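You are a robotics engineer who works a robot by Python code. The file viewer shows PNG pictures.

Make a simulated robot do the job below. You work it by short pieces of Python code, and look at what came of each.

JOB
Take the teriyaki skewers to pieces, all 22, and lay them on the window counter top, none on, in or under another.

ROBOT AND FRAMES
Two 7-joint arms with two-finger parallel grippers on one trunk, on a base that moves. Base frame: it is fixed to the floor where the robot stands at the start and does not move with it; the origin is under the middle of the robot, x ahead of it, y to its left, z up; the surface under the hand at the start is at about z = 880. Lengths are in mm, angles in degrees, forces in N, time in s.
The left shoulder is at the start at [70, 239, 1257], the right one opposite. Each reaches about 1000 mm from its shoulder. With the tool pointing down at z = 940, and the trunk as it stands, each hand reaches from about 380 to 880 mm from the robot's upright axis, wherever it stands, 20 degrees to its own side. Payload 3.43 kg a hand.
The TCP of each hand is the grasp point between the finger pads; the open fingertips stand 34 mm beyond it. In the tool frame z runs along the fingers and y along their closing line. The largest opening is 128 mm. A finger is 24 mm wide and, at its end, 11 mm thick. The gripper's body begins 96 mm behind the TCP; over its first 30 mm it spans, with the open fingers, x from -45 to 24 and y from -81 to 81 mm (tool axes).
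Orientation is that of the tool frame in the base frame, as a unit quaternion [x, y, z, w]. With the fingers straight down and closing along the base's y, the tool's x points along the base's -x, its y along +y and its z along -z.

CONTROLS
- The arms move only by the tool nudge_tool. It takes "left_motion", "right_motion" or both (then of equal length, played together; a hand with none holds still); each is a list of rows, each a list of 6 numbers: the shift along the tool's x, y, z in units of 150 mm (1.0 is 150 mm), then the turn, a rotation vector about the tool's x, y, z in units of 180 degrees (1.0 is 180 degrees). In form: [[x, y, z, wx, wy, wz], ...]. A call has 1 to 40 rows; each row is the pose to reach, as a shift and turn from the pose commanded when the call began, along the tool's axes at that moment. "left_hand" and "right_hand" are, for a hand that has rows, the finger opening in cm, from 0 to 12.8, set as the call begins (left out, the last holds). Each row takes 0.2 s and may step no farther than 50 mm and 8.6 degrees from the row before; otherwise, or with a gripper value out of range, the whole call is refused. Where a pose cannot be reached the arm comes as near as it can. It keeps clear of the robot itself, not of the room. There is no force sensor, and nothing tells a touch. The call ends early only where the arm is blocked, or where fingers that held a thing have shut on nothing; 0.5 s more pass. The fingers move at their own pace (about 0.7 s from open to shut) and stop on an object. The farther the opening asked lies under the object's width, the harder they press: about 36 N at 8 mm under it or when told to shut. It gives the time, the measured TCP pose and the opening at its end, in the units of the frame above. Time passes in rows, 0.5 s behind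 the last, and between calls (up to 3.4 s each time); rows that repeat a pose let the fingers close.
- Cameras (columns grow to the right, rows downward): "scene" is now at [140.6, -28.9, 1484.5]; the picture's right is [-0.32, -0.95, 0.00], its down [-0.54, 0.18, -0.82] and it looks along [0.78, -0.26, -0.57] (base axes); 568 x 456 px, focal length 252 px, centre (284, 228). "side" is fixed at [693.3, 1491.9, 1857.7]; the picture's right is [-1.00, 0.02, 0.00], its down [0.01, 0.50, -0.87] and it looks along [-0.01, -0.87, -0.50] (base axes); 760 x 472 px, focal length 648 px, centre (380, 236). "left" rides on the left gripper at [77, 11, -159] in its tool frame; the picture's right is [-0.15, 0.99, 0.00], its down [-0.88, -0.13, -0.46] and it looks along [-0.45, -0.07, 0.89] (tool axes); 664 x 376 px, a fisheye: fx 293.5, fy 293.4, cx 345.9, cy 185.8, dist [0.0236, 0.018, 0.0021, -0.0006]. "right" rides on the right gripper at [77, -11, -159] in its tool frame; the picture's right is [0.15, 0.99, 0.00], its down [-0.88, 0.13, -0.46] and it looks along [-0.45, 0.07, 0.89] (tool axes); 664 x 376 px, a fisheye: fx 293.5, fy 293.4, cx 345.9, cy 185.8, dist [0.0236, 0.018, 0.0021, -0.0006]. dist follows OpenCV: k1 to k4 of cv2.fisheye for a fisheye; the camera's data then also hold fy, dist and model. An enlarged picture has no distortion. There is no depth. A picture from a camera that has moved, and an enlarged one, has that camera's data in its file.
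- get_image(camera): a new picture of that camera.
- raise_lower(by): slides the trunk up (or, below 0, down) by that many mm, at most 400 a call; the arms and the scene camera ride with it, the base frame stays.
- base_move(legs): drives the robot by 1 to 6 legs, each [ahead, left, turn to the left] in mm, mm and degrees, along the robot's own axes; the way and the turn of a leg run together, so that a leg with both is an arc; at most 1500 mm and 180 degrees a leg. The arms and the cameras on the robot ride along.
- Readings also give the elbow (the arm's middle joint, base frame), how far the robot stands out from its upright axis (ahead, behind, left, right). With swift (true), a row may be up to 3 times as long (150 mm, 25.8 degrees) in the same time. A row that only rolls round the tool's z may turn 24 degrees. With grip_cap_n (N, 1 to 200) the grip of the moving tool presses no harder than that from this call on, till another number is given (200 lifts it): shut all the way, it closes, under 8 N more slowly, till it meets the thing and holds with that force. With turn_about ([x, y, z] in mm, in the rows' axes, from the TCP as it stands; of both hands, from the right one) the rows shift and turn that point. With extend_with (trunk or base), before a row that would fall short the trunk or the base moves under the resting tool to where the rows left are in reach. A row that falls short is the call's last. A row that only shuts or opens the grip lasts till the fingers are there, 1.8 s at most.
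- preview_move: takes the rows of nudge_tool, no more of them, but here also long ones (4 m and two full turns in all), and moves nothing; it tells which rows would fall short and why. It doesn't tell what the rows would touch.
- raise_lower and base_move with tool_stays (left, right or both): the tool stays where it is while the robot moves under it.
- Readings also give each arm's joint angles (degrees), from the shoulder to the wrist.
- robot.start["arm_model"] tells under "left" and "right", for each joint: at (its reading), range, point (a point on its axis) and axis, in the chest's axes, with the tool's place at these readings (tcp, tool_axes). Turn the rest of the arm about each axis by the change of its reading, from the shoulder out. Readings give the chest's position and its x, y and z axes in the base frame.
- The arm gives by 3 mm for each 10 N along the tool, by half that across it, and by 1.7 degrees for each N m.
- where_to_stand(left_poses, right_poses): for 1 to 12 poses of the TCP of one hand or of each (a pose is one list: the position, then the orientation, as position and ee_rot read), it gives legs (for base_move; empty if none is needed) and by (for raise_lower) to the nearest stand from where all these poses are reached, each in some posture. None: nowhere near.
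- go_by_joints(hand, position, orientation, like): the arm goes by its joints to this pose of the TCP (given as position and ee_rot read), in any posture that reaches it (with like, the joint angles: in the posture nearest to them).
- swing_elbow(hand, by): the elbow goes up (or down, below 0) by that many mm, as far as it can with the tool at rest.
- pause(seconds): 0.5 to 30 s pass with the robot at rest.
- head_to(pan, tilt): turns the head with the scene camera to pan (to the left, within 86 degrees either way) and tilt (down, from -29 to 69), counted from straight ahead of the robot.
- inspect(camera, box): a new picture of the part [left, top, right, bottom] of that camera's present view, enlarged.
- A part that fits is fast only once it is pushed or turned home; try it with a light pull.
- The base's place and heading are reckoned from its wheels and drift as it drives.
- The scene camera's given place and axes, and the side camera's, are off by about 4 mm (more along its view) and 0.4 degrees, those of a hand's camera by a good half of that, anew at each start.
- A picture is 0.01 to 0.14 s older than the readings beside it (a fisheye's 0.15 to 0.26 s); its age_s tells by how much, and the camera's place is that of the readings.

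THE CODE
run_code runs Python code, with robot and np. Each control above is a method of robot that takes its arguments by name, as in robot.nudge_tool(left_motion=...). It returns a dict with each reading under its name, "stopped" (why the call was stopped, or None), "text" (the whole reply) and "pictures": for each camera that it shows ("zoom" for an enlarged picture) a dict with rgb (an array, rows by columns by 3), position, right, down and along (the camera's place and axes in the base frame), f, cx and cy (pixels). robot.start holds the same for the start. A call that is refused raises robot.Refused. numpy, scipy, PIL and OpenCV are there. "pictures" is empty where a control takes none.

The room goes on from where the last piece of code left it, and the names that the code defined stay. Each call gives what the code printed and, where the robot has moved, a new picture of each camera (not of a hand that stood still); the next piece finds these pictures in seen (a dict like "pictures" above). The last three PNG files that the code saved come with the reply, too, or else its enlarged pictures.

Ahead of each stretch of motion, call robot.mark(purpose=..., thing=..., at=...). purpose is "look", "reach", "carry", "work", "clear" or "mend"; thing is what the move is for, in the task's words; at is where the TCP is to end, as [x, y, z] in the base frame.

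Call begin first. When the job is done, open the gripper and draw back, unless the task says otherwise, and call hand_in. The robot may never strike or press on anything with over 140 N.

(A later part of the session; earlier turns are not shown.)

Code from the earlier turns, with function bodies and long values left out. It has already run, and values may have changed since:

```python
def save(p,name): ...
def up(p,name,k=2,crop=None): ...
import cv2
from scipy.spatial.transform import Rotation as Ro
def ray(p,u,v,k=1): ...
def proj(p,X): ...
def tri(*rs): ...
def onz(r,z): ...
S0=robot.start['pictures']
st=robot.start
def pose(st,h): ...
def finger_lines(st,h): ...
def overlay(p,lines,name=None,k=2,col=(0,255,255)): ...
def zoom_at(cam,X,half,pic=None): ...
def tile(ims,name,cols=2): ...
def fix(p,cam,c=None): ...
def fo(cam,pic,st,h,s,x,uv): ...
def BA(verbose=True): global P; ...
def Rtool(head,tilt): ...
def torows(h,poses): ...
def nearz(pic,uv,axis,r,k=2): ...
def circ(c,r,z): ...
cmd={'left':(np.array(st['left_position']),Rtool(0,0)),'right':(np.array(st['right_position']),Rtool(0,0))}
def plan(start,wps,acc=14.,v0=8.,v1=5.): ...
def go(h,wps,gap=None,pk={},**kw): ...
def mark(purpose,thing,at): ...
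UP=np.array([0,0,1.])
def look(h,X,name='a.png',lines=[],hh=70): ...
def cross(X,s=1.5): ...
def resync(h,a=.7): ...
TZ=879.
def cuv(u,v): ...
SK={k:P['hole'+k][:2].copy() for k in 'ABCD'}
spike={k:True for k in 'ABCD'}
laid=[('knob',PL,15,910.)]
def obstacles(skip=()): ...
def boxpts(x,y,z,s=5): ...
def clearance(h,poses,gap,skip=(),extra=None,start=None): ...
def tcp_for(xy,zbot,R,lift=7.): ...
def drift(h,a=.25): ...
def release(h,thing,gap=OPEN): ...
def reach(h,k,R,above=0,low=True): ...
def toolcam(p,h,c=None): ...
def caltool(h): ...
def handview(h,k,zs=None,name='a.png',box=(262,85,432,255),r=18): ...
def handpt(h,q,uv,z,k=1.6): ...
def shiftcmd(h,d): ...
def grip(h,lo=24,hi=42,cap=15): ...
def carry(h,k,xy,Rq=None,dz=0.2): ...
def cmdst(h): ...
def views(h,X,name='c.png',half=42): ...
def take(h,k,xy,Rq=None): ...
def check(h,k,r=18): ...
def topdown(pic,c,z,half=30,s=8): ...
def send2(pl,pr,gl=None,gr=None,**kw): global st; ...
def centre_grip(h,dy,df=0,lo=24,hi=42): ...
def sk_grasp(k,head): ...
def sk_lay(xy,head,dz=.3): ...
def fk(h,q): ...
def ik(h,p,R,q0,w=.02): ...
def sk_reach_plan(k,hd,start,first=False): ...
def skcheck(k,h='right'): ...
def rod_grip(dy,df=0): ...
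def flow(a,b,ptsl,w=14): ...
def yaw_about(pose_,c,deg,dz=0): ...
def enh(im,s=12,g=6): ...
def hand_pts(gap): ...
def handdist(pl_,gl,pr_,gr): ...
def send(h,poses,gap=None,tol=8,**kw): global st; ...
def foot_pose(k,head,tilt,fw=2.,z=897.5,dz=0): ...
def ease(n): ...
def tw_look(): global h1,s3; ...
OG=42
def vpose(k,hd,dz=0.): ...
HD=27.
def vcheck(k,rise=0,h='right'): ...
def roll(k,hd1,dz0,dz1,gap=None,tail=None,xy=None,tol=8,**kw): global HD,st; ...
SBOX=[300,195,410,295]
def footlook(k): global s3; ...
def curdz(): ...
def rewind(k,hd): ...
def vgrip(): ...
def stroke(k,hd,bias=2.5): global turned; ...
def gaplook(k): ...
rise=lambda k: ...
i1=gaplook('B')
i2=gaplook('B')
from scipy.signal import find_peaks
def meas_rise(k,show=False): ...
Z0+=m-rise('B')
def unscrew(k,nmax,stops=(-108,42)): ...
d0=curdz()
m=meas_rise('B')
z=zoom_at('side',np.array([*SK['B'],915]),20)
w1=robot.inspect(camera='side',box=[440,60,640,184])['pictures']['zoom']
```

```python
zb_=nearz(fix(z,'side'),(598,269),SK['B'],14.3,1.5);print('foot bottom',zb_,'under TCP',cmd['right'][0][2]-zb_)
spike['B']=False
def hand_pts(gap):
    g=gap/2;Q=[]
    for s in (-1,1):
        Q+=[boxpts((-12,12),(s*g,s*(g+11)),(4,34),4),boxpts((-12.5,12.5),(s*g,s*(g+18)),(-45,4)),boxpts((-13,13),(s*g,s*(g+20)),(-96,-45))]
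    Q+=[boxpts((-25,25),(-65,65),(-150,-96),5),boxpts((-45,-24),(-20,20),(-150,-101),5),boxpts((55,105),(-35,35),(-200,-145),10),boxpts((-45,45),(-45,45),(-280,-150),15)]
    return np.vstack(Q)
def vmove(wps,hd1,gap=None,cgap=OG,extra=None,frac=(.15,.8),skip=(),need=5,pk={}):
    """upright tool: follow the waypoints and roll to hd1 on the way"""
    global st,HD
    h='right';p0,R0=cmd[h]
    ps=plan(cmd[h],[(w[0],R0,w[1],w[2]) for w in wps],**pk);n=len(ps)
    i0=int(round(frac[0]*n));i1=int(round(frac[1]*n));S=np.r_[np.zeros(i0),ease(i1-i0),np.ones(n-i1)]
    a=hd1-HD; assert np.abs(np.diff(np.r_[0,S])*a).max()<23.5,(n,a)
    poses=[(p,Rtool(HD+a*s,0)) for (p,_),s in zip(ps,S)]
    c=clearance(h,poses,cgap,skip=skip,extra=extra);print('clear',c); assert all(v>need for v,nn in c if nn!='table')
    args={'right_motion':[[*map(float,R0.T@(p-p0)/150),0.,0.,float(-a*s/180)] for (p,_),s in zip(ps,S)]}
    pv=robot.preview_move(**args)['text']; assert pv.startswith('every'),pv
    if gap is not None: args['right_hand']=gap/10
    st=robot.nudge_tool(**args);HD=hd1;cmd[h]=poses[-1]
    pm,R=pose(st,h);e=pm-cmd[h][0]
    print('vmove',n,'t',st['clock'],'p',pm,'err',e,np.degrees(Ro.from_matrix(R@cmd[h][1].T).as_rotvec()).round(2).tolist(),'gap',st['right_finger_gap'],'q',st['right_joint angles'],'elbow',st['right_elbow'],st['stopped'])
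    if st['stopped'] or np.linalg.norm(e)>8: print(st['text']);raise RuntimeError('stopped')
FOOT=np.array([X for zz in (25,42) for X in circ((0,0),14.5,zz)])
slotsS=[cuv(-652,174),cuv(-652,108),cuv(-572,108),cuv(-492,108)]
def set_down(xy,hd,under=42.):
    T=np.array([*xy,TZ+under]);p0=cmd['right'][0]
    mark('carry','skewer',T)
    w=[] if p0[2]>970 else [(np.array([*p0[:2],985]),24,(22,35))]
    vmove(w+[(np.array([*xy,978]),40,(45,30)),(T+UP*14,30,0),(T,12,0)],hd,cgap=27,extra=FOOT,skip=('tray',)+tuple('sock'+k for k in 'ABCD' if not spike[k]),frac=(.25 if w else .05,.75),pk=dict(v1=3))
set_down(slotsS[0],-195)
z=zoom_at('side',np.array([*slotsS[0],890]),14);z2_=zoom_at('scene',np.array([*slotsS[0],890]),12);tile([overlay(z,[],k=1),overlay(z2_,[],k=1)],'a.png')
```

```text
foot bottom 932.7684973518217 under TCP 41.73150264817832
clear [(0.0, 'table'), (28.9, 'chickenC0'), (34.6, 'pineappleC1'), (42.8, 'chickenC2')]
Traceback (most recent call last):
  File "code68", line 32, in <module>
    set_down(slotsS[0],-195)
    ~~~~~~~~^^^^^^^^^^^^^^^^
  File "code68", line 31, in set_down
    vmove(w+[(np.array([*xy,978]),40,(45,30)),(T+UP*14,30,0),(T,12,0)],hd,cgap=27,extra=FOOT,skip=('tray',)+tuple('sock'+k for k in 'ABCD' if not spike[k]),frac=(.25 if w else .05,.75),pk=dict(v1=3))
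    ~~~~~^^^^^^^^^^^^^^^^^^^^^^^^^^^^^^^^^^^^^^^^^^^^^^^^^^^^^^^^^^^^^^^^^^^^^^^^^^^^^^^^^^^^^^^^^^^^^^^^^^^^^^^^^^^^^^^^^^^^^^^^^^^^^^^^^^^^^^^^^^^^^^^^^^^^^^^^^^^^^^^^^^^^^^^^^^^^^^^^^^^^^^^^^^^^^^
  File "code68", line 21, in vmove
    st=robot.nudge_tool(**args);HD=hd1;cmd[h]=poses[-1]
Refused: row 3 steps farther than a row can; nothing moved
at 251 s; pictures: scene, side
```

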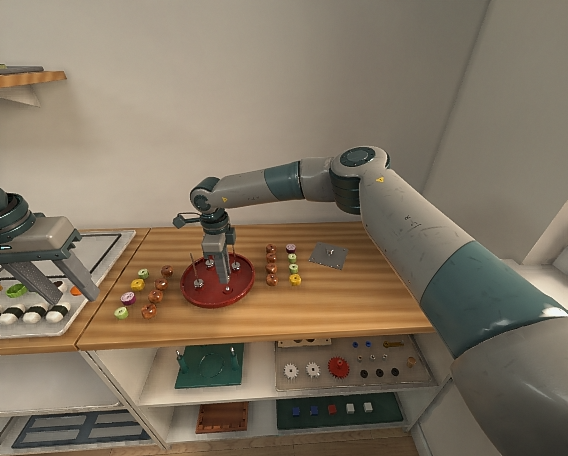

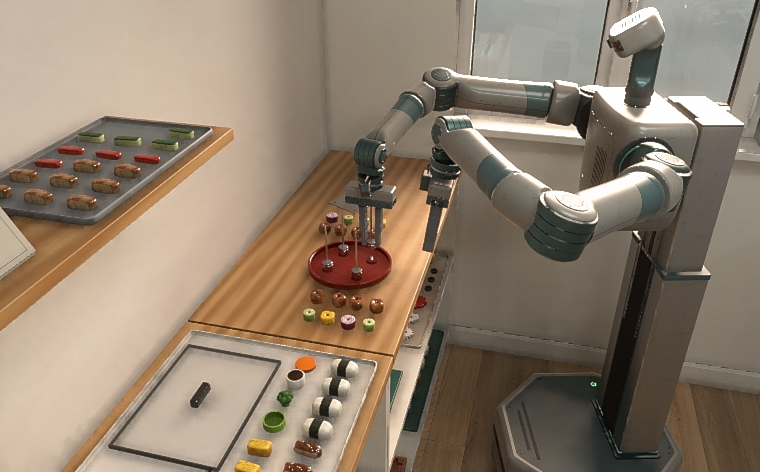

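```python
def vmove(wps,hd1,gap=None,cgap=OG,extra=None,keep=(0,1),skip=(),need=5,pk={},exact=False):
    """upright tool: follow the waypoints and roll toward hd1 on the way (as far as the rows allow)"""
    global st,HD
    h='right';p0,R0=cmd[h]
    ps=plan(cmd[h],[(w[0],R0,w[1],w[2]) for w in wps],**pk);n=len(ps);m=n-sum(keep)
    S=np.r_[np.zeros(keep[0]),np.linspace(0,1,m+1)[1:],np.ones(keep[1])]
    a=float(np.clip(hd1-HD,-8.4*m,8.4*m)); assert not exact or abs(a-(hd1-HD))<1e-6
    poses=[(p,Rtool(HD+a*s,0)) for (p,_),s in zip(ps,S)]
    c=clearance(h,poses,cgap,skip=skip,extra=extra);print('clear',c,'hd',HD+a); assert all(v>need for v,nn in c if nn!='table')
    args={'right_motion':[[*map(float,R0.T@(p-p0)/150),0.,0.,float(-a*s/180)] for (p,_),s in zip(ps,S)]}
    pv=robot.preview_move(**args)['text']; assert pv.startswith('every'),pv
    if gap is not None: args['right_hand']=gap/10
    st=robot.nudge_tool(**args);HD+=a;cmd[h]=poses[-1]
    pm,R=pose(st,h);e=pm-cmd[h][0]
    print('vmove',n,'t',st['clock'],'p',pm,'err',e,np.degrees(Ro.from_matrix(R@cmd[h][1].T).as_rotvec()).round(2).tolist(),'gap',st['right_finger_gap'],'q',st['right_joint angles'],'elbow',st['right_elbow'],st['stopped'])
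    if st['stopped'] or np.linalg.norm(e)>8: print(st['text']);raise RuntimeError('stopped')
def set_down(xy,hd,under=41.5):
    T=np.array([*xy,TZ+under]);p0=cmd['right'][0]
    mark('carry','skewer',T)
    w=[] if p0[2]>970 else [(np.array([*p0[:2],985]),24,(22,35))]
    vmove(w+[(np.array([*xy,978]),40,(45,30)),(T+UP*14,30,0),(T,12,0)],hd,cgap=27,extra=FOOT,skip=('tray',)+tuple('sock'+k for k in 'ABCD' if not spike[k]),keep=(2 if w else 0,2),pk=dict(v1=3))
set_down(slotsS[0],-200)
def footpics(xy):
    return [overlay(zoom_at(c,np.array([*xy,890]),hh),[],k=1) for c,hh in (('side',14),('scene',12))]
tile(footpics(slotsS[0]),'a.png')
```

```text
clear [(-0.5, 'table'), (28.9, 'chickenC0'), (34.3, 'pineappleC1'), (42.9, 'chickenC2')] hd -192.0
vmove 12 t 254.2 p [ 646.2 -325.1  921.1] err [ 0.6 -1.   0.6] [-0.11, 0.01, 0.07] gap 26.6 q [100.0, 43.6, -121.6, 91.3, -83.0, 65.4, 56.1] elbow [395.6, -515.2, 1294.8] None
at 254 s; pictures: scene, right, side, a.png
```

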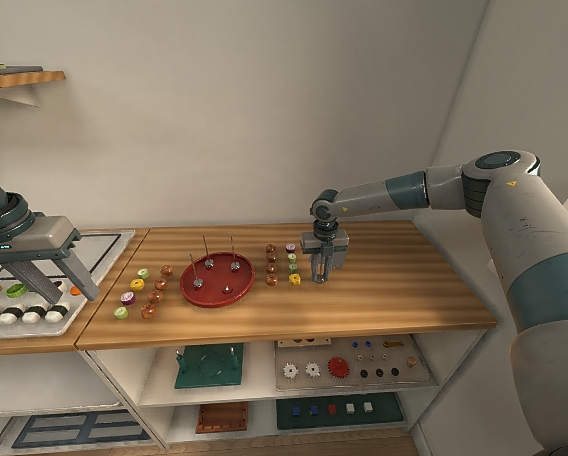

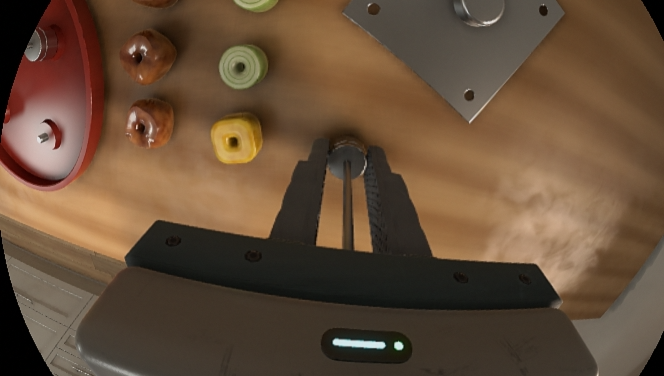

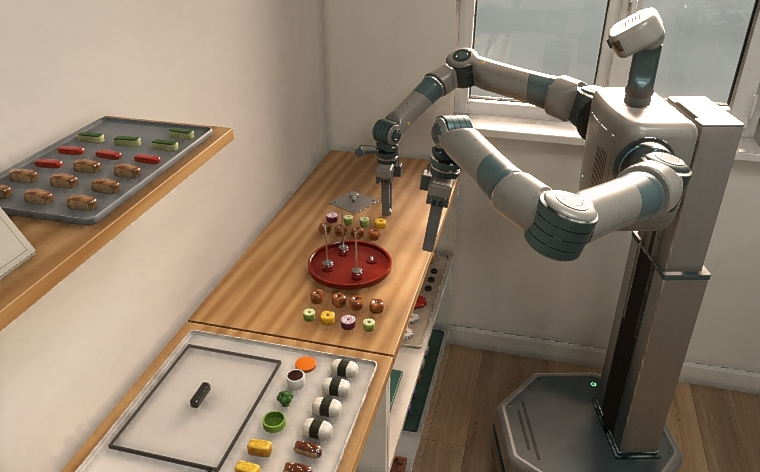

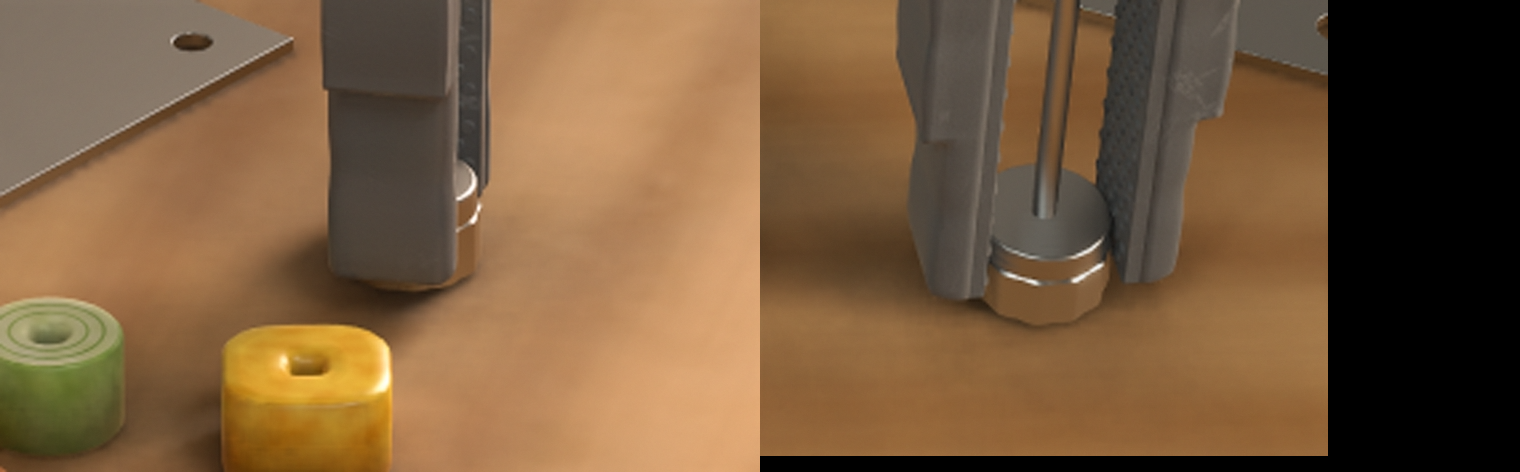

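```python
def dirv(a): return np.array([np.cos(np.radians(a)),np.sin(np.radians(a)),0.])
pre=footpics(slotsS[0])
release('right','skewer',OG); laid.append(('skewB',slotsS[0],2.6,1013.5)); laid.append(('footB',slotsS[0],14.5,897.))
post=footpics(slotsS[0]);tile(pre+post,'b.png')
p0=cmd['right'][0];T=vpose('C',0,.2)[0];H0=-282.5
mark('reach','skewer',T)
vmove([(p0+UP*22,20,(14,20)),(p0+dirv(-12)*62+UP*48,35,(30,40)),(T-dirv(H0)*62+UP*36,42,(40,28)),(T+UP*20,26,(14,10)),(T,12,0)],H0,keep=(2,4),skip=('tray',),need=4,exact=True,pk=dict(v1=3))
print([l for l in st['text'].split('\n') if 'allow' in l])
q_=vcheck('C')
```

```text
right 1 rows t 254.8 p [ 646.4 -324.8  920.9] err [ 0.8 -0.7  0.4] [-0.11, 0.01, 0.07] gap 41.4 q [99.9, 43.5, -121.5, 91.2, -82.9, 65.4, 56.0] stop None
Traceback (most recent call last):
  File "code70", line 7, in <module>
    vmove([(p0+UP*22,20,(14,20)),(p0+dirv(-12)*62+UP*48,35,(30,40)),(T-dirv(H0)*62+UP*36,42,(40,28)),(T+UP*20,26,(14,10)),(T,12,0)],H0,keep=(2,4),skip=('tray',),need=4,exact=True,pk=dict(v1=3))
    ~~~~~^^^^^^^^^^^^^^^^^^^^^^^^^^^^^^^^^^^^^^^^^^^^^^^^^^^^^^^^^^^^^^^^^^^^^^^^^^^^^^^^^^^^^^^^^^^^^^^^^^^^^^^^^^^^^^^^^^^^^^^^^^^^^^^^^^^^^^^^^^^^^^^^^^^^^^^^^^^^^^^^^^^^^^^^^^^^^^^^^^^^^^^^
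  File "code69", line 7, in vmove
    a=float(np.clip(hd1-HD,-8.4*m,8.4*m)); assert not exact or abs(a-(hd1-HD))<1e-6
                                                  ^^^^^^^^^^^^^^^^^^^^^^^^^^^^^^^^^
AssertionError
at 255 s; pictures: scene, right, side, b.png
```

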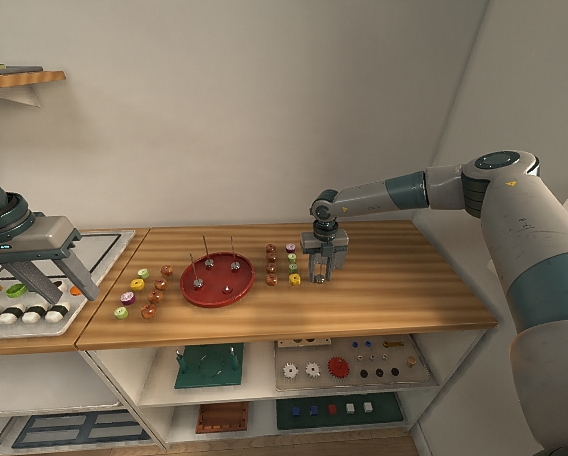

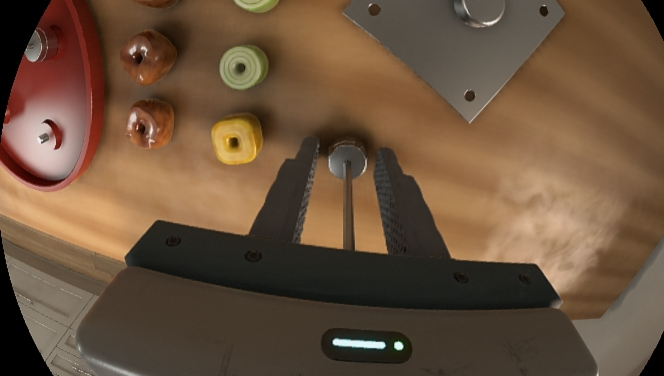

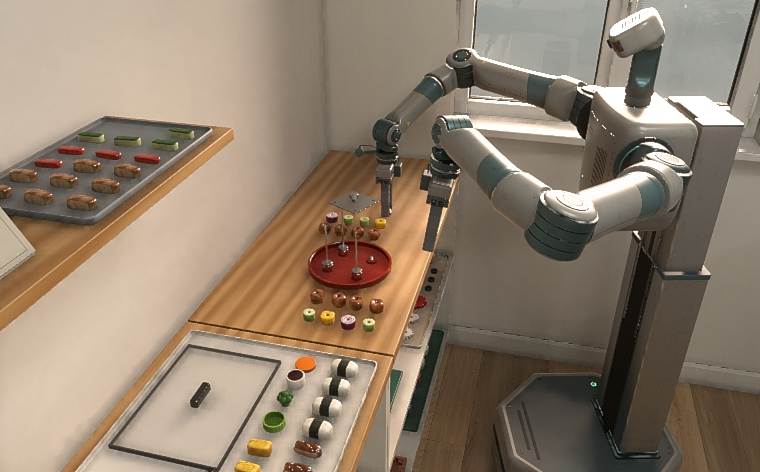

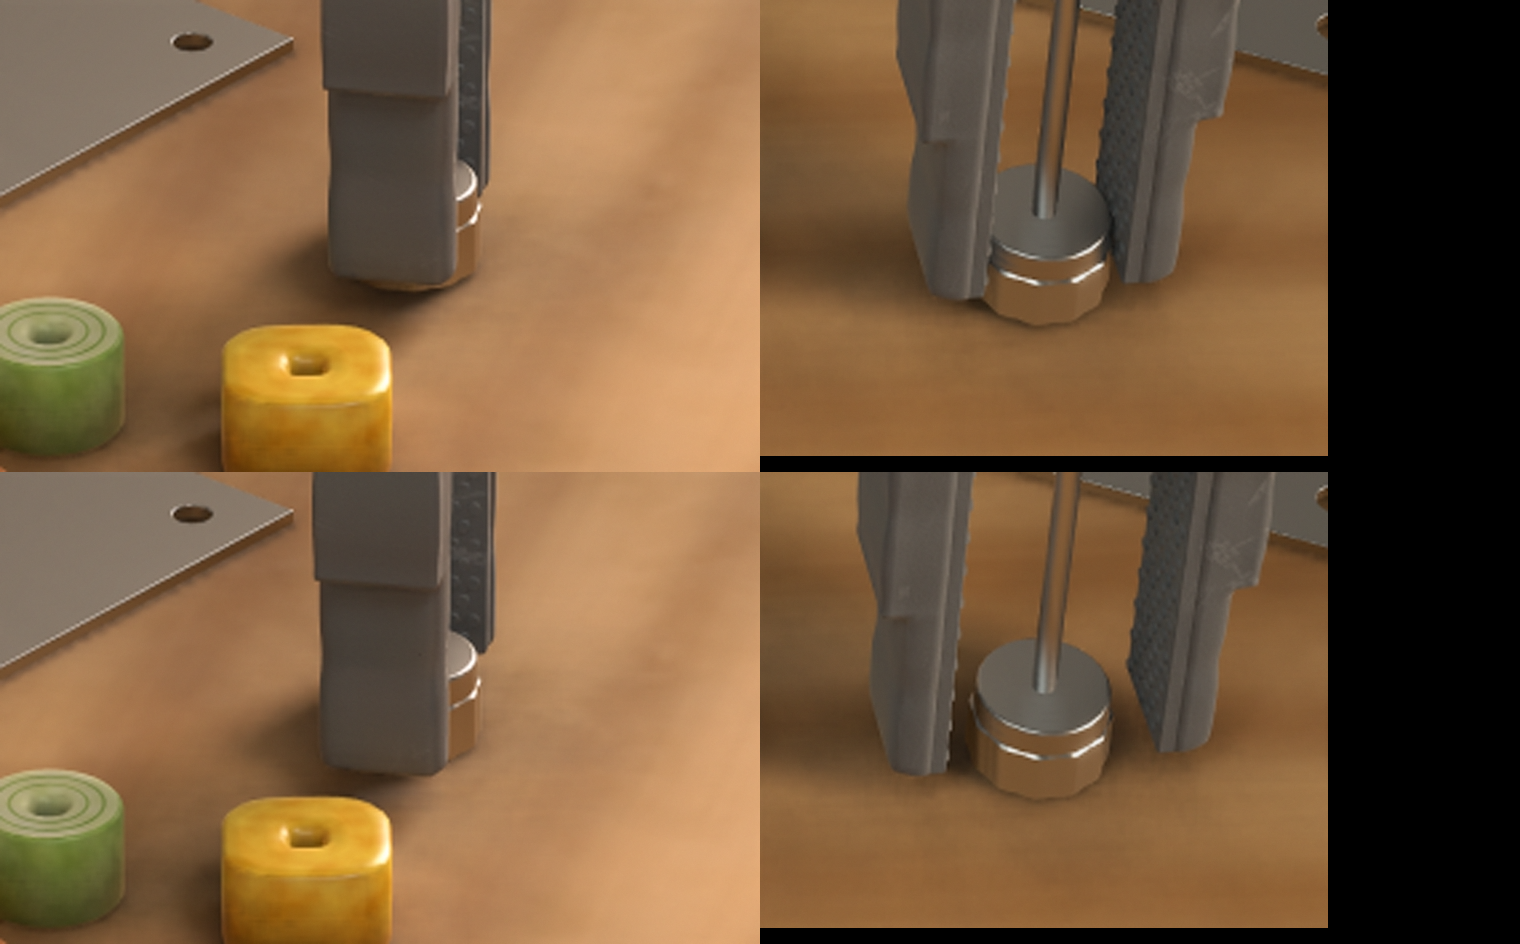

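```python
vmove([(p0+UP*22,20,(14,20)),(p0+dirv(-14)*66+UP*48,28,(28,40)),(T-dirv(H0)*66+UP*36,30,(40,28)),(T+UP*20,22,(14,10)),(T,12,0)],H0,keep=(2,3),skip=('tray',),need=3,exact=True,pk=dict(v1=3))
print([l for l in st['text'].split('\n') if 'allow' in l])
q_=vcheck('C')
```

```text
clear [(3.7, 'spikeC'), (6.0, 'sockC'), (6.5, 'footB'), (6.6, 'skewB')] hd -282.5
vmove 16 t 259.1 p [779.  -77.6 932.7] err [5.5 0.4 0. ] [0.18, 0.14, -0.0] gap 41.4 q [94.0, 5.4, -120.7, 48.2, -65.7, 70.7, 140.1] elbow [499.6, -251.9, 1270.4] None
["right joints allow a turn about the tool's z of: [40.0, -310.0]"]
at 259 s; pictures: scene, right, side, a.png, c.png
```

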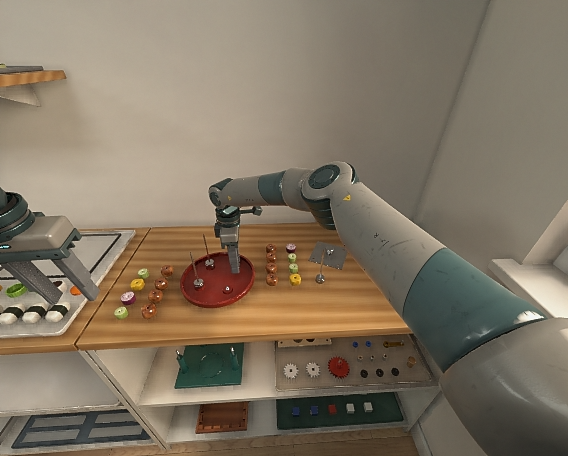

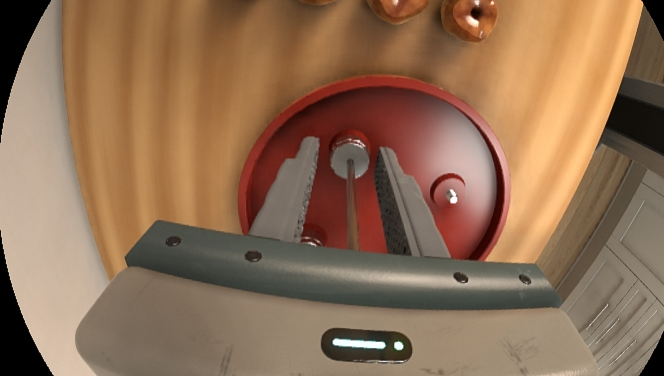

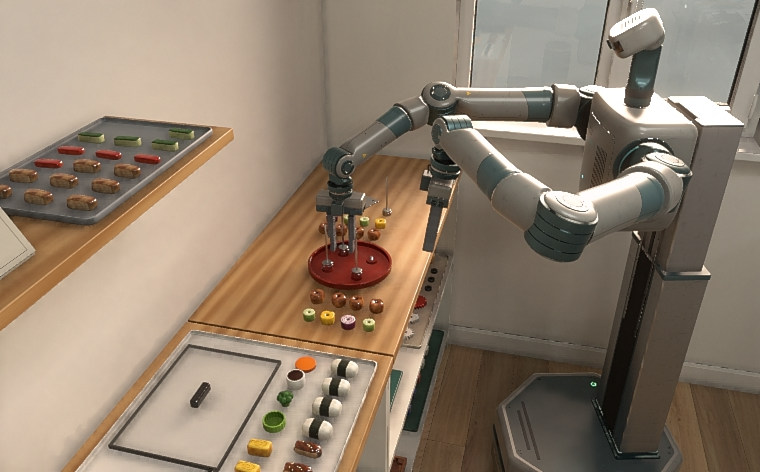

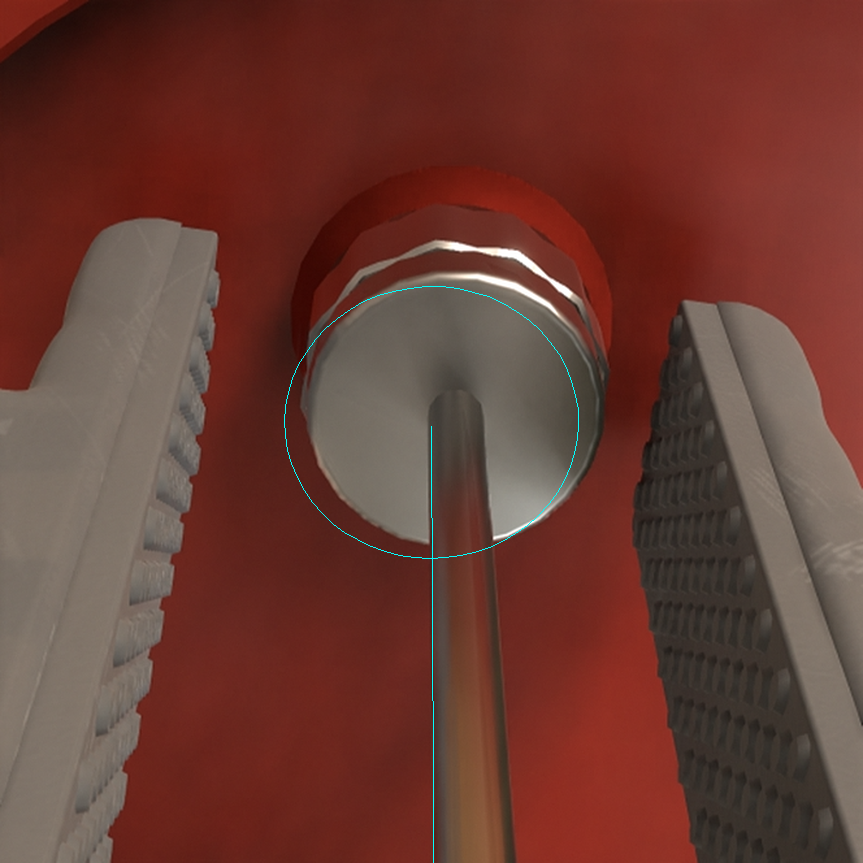

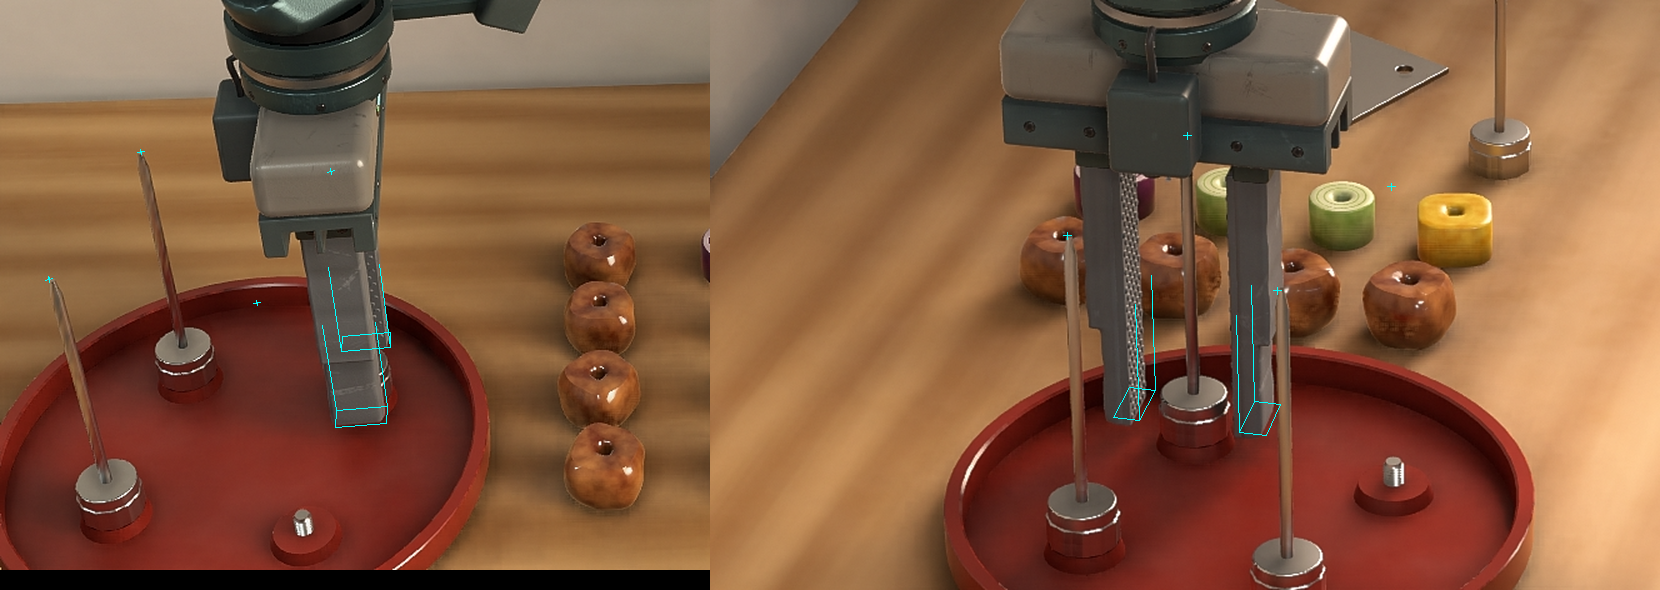

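```python
def vcentre(k,uv,gain=.8):
    d=handpt('right',q_,uv,908.2+rise(k),1.3)[:2]-handpt('right',q_,(431,427),908.2+rise(k),1.3)[:2];print('offset',d)
    if np.linalg.norm(d)>1:
        shiftcmd('right',[*(-gain*d),0]); send('right',[vpose(k,HD,rise(k)+.2)],gap=35)
    send('right',[cmd['right']],gap=0,grip_cap_n=50); assert 24<st['right_finger_gap']<30
vcentre('C',(455,408))
s2=robot.inspect(camera='side',box=SBOX)['pictures']['zoom']
stroke('C',H0+300,.8)
FP2={'A':(775,750),'D':(500,675),'studB':(917,600)}
s3=robot.inspect(camera='side',box=SBOX)['pictures']['zoom'];flow(s2,s3,FP2)
z=robot.inspect(camera='right',box=[292,110,402,220])['pictures']['zoom']
tile(gaplook('C')+[overlay(z,[],k=.78)],'a.png',3)
```

```text
offset [-2.3 -1.7]
right 1 rows t 260.0 p [775.  -80.5 934.1] err [ 1.5 -2.5  1.4] [0.02, 0.16, -0.0] gap 34.5 q [94.3, 5.9, -120.8, 49.4, -65.9, 70.5, 140.7] stop None
right 1 rows t 260.6 p [775.3 -80.9 934. ] err [ 1.8 -2.9  1.3] [0.02, 0.16, -0.0] gap 26.5 q [94.3, 5.9, -120.8, 49.4, -65.9, 70.5, 140.7] stop None
roll 15 t 264.1 p [772.4 -78.7 933.6] err [-1.1 -0.7 -0.7] [-0.05, 0.34, -0.01] gap 26.5 q [88.4, 8.6, -103.9, 50.2, -82.0, 78.1, -156.6] None
turned 300.0 rise 1.0416666666666667
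{'A': [0.63, -0.02], 'D': [1.03, -0.39], 'studB': [1.22, 0.17]}
at 264 s; pictures: scene, right, side, a.png
```

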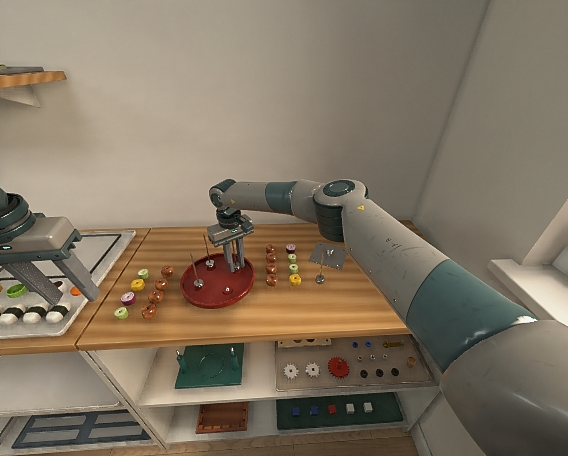

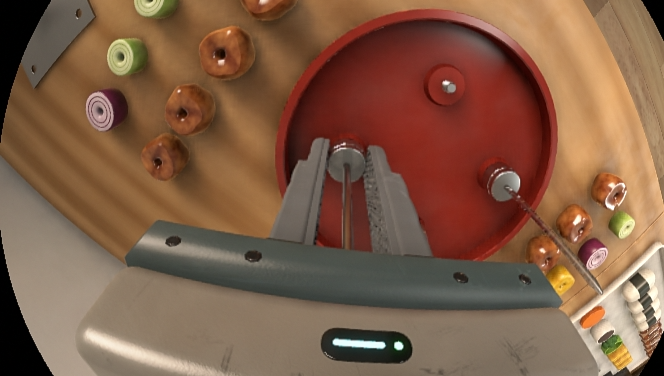

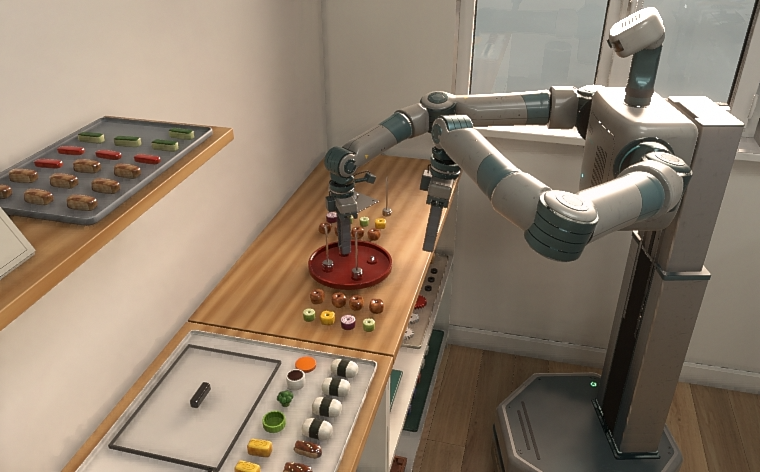

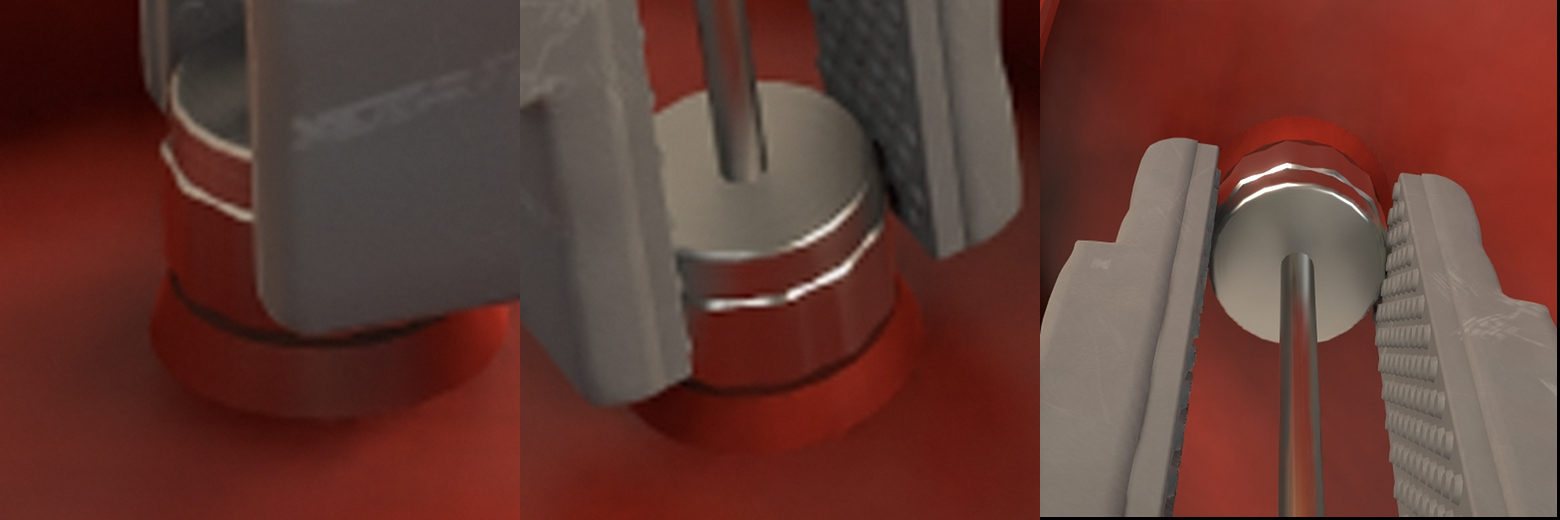

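```python
def tray_flow():
    s3=robot.inspect(camera='side',box=SBOX)['pictures']['zoom'];flow(s2,s3,FP2)
for i in range(3):
    rewind('C',H0); vgrip(); stroke('C',H0+300,.8); tray_flow()
i1=gaplook('C')
rewind('C',H0); vgrip(); stroke('C',H0+300,3.2); tray_flow()
tile(i1+gaplook('C'),'a.png')
```

```text
right 1 rows t 264.7 p [773.9 -78.7 935.9] err [ 0.4 -0.7  1.6] [-0.21, -0.15, 0.22] gap 41.4 q [88.5, 8.5, -104.0, 50.2, -82.2, 78.1, -156.7] stop None
roll 15 t 268.3 p [774.9 -79.5 934.3] err [ 1.4 -1.5  0.6] [0.16, -0.02, -0.16] gap 41.4 q [95.3, 6.0, -122.2, 50.5, -64.6, 69.5, 141.0] None
right 1 rows t 268.8 p [774.8 -79.5 933.8] err [ 1.3 -1.5  0.1] [0.09, 0.07, -0.0] gap 26.7 q [95.2, 5.9, -122.2, 50.4, -64.6, 69.6, 140.9] stop None
roll 15 t 272.4 p [774.5 -79.2 934.8] err [ 1.  -1.2 -0.6] [0.1, 0.13, 0.22] gap 26.7 q [88.3, 8.9, -102.9, 50.5, -82.9, 78.6, -156.6] None
turned 600.0 rise 2.0833333333333335
{'A': [0.65, -0.04], 'D': [1.0, -0.39], 'studB': [1.21, 0.15]}
right 1 rows t 273.0 p [774.4 -79.1 935.5] err [ 0.9 -1.1  0.1] [-0.03, 0.23, 0.33] gap 41.5 q [88.3, 8.6, -102.9, 50.0, -82.8, 78.7, -156.9] stop None
roll 15 t 276.4 p [774.1 -77.4 934.3] err [ 0.6  0.6 -0.5] [-0.05, 0.25, -0.0] gap 41.5 q [94.8, 6.0, -121.0, 50.2, -65.7, 70.3, 141.1] None
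right 1 rows t 277.0 p [774.3 -77.9 934.4] err [ 0.8  0.1 -0.4] [-0.05, 0.25, -0.0] gap 26.4 q [94.7, 6.0, -121.0, 50.0, -65.7, 70.4, 140.9] stop None
roll 15 t 280.7 p [772.8 -77.4 936.2] err [-0.7  0.6 -0.2] [0.23, 0.03, 0.33] gap 26.4 q [87.9, 8.8, -102.9, 50.4, -83.0, 78.2, -156.7] None
turned 900.0 rise 3.125
{'A': [0.67, -0.03], 'D': [1.15, -0.43], 'studB': [1.31, 0.24]}
right 1 rows t 281.4 p [774.1 -80.2 935.9] err [ 0.6 -2.2 -0.5] [0.23, 0.03, -0.25] gap 41.6 q [87.9, 8.8, -103.0, 50.3, -83.0, 78.2, -156.3] stop None
roll 15 t 284.8 p [772.3 -77.9 937.1] err [-1.2  0.1  1.3] [-0.09, -0.07, -0.0] gap 41.6 q [92.9, 7.0, -116.4, 50.5, -70.7, 72.0, 142.3] None
right 1 rows t 285.4 p [773.3 -78.2 935.9] err [-0.2 -0.2  0.1] [-0.18, -0.14, -0.0] gap 26.2 q [92.9, 6.9, -116.4, 50.4, -70.8, 72.0, 142.3] stop None
roll 15 t 289.1 p [774.  -79.3 937.8] err [ 0.5 -1.3  0.3] [0.1, 0.13, -0.01] gap 26.2 q [87.9, 8.9, -102.6, 50.5, -83.3, 78.5, -156.2] None
turned 1200.0 rise 4.166666666666667
{'A': [0.94, 0.03], 'D': [1.36, -0.45], 'studB': [1.71, 0.3]}
right 1 rows t 289.8 p [773.7 -78.  938.2] err [ 0.2 -0.   0.7] [0.08, 0.24, -0.01] gap 41.2 q [88.0, 8.8, -102.5, 50.5, -83.3, 78.6, -156.3] stop None
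roll 15 t 293.3 p [772.9 -79.  936.3] err [-0.6 -1.  -0.6] [0.18, 0.14, -0.09] gap 41.2 q [92.3, 7.1, -115.3, 50.3, -71.7, 72.4, 142.5] None
right 1 rows t 293.8 p [773.1 -78.9 936.2] err [-0.4 -0.9 -0.7] [-0.14, 0.18, -0.16] gap 26.4 q [92.3, 7.1, -115.2, 50.3, -71.7, 72.4, 142.5] stop None
roll 15 t 297.4 p [773.6 -79.1 941. ] err [ 0.1 -1.1  0.1] [0.23, 0.03, -0.14] gap 26.4 q [87.6, 9.1, -100.9, 50.7, -84.6, 79.4, -156.2] None
turned 1500.0 rise 5.208333333333333
{'A': [0.98, 0.04], 'D': [1.38, -0.47], 'studB': [1.76, 0.31]}
at 297 s; pictures: scene, right, side, a.png
```

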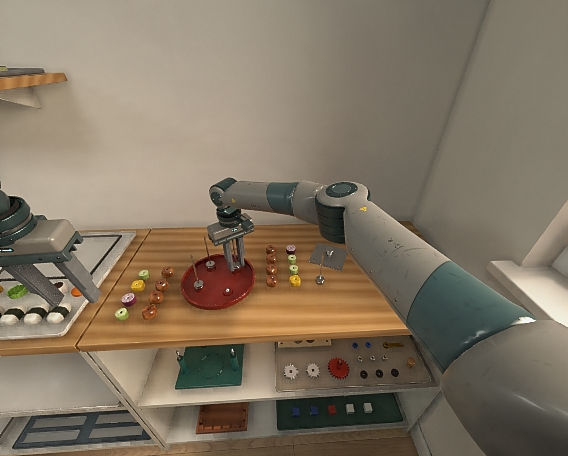

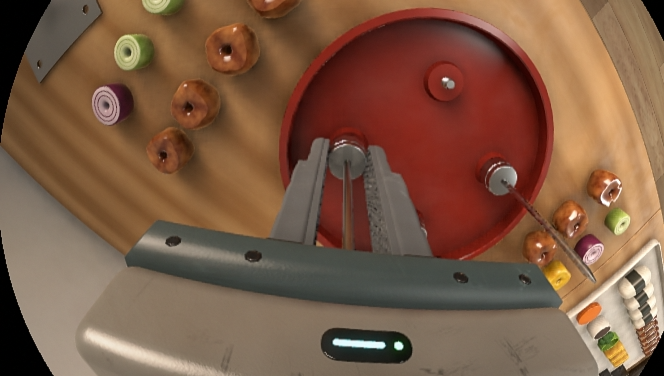

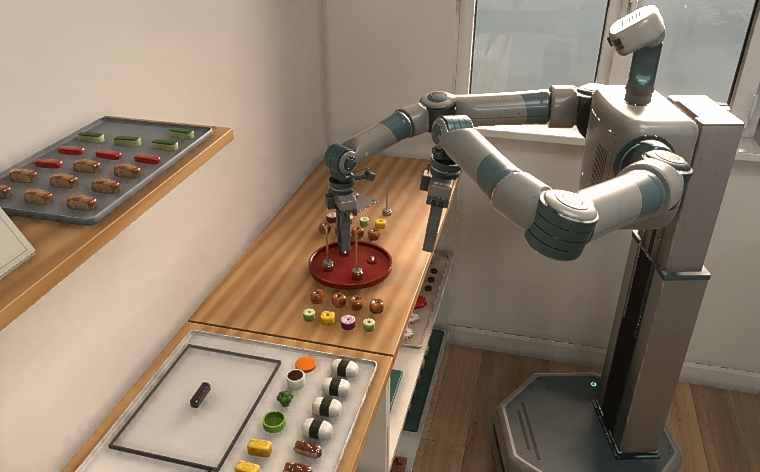

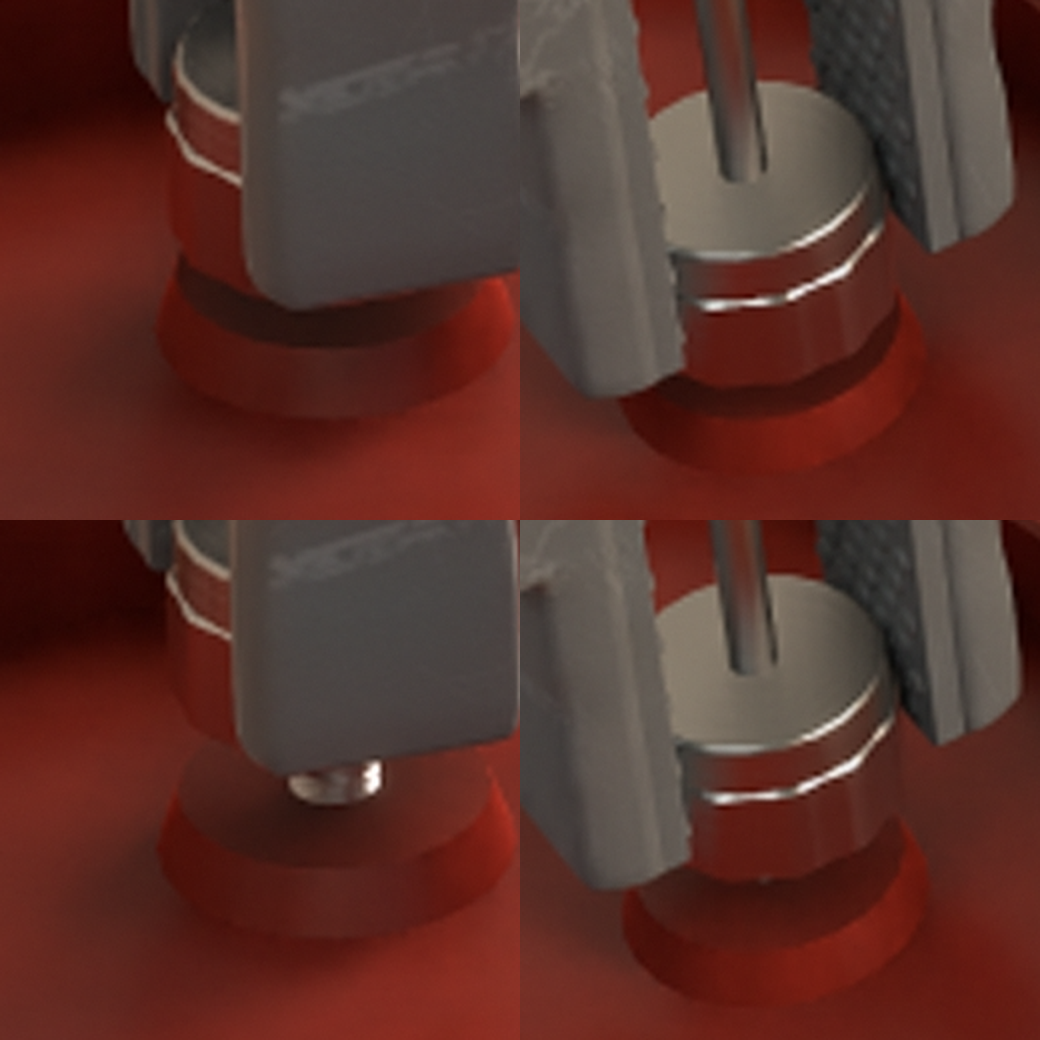

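```python
spike['C']=False
for k,d in (('A',(-1.,0)),('B',(-1.7,.5)),('C',(-1.9,0)),('D',(-1.3,-.8))): SK[k]=SK[k]+np.array(d)
set_down(slotsS[1],-70,under=39.5)
tile(footpics(slotsS[1]),'a.png')
```

```text
clear [(-2.5, 'table'), (13.7, 'skewB'), (25.3, 'footB'), (34.2, 'chickenC0')] hd -66.5
vmove 14 t 300.6 p [ 582.4 -310.2  919.7] err [ 0.6 -3.3  1.2] [0.13, -0.22, 0.07] gap 26.4 q [93.1, 50.6, -110.9, 105.2, -93.4, 71.3, -58.7] elbow [367.7, -550.1, 1264.9] None
at 301 s; pictures: scene, right, side, a.png
```

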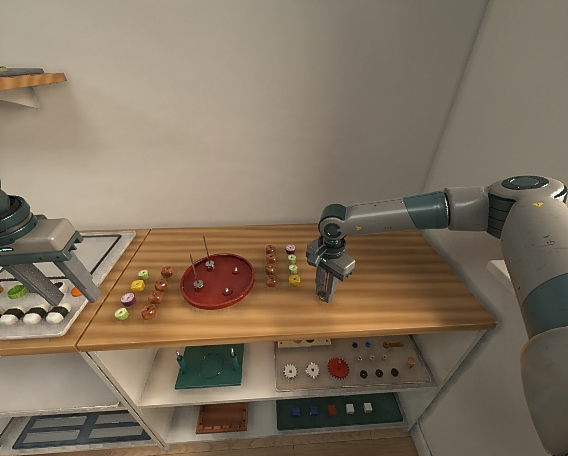

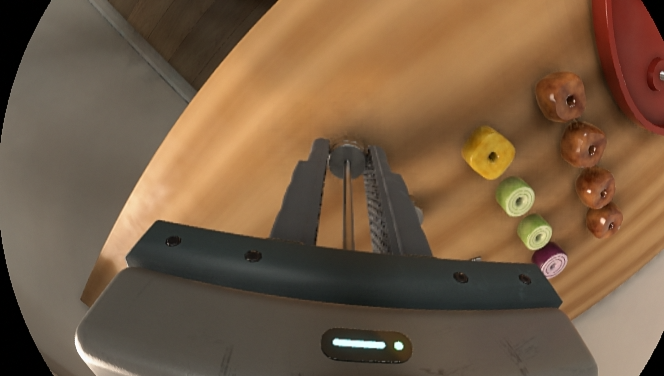

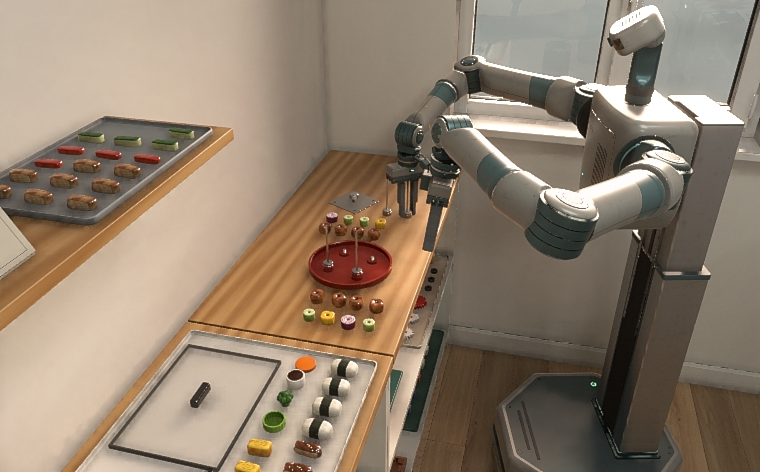

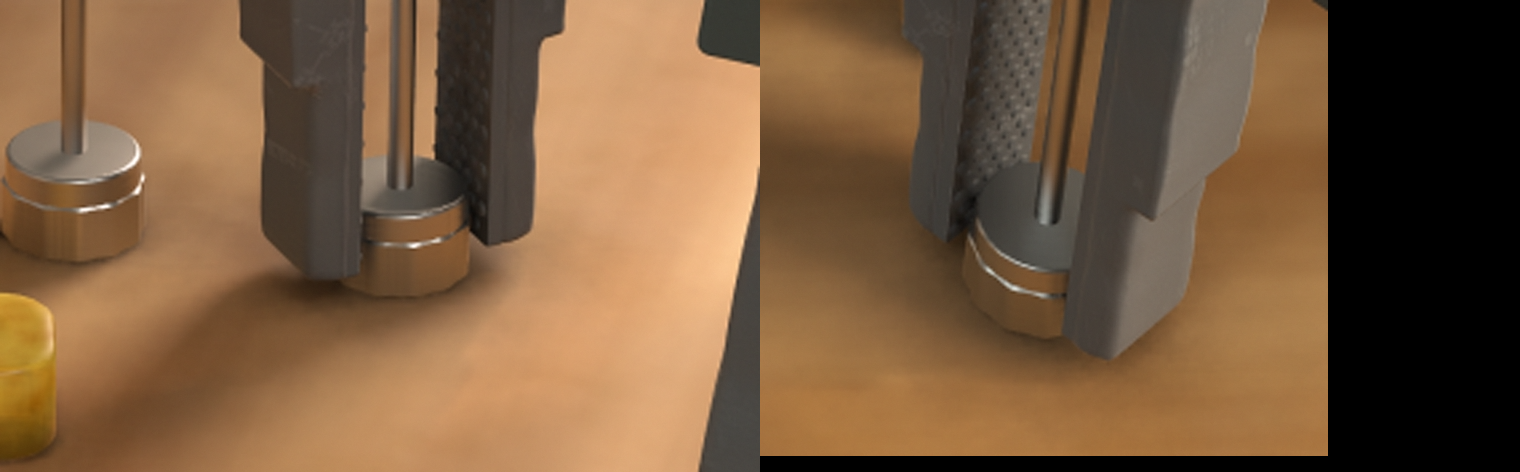

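```python
pre=footpics(slotsS[1])
release('right','skewer',OG); laid.append(('skewC',slotsS[1]+[0,-1.5],2.6,1013.5)); laid.append(('footC',slotsS[1]+[0,-1.5],14.5,897.))
post=footpics(slotsS[1]);tile(pre+post,'b.png')
FZ=899.7
p0=cmd['right'][0];T=vpose('A',0,.2)[0]
mark('reach','skewer',T)
vmove([(p0+UP*24,20,(14,20)),(p0+dirv(108)*64+UP*50,28,(28,40)),(T-dirv(2)*70+UP*38,34,(45,30)),(T+UP*20,22,(14,8)),(T+UP*7,12,0)],-200,keep=(2,0),skip=('tray',),need=1.5)
roll('A',H0,curdz(),curdz(),tail=.2)
print([l for l in st['text'].split('\n') if 'allow' in l])
q_=vcheck('A')
```

```text
right 1 rows t 301.6 p [ 581.9 -309.3  918.7] err [ 0.1 -2.4  0.2] [0.19, -0.13, 0.07] gap 41.5 q [93.0, 50.6, -110.9, 105.2, -93.4, 71.3, -58.7] stop None
clear [(4.4, 'skewC'), (5.9, 'footC'), (6.5, 'sockA'), (8.9, 'table')] hd -200.0
vmove 19 t 306.6 p [733.5  41.8 941.4] err [-0.4 -0.4  0.5] [-0.32, 0.17, 0.19] gap 41.5 q [89.1, -1.4, -104.6, 50.8, -81.6, 78.2, 71.3] elbow [499.4, -196.8, 1244.8] None
Traceback (most recent call last):
  File "code75", line 8, in <module>
    roll('A',H0,curdz(),curdz(),tail=.2)
    ~~~~^^^^^^^^^^^^^^^^^^^^^^^^^^^^^^^^
  File "code58", line 13, in roll
    st=robot.nudge_tool(**args,**kw);HD=hd1;cmd[h]=(p,Rtool(HD,0))
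Refused: row 3 steps farther than a row can; nothing moved
at 307 s; pictures: scene, right, side, b.png
```

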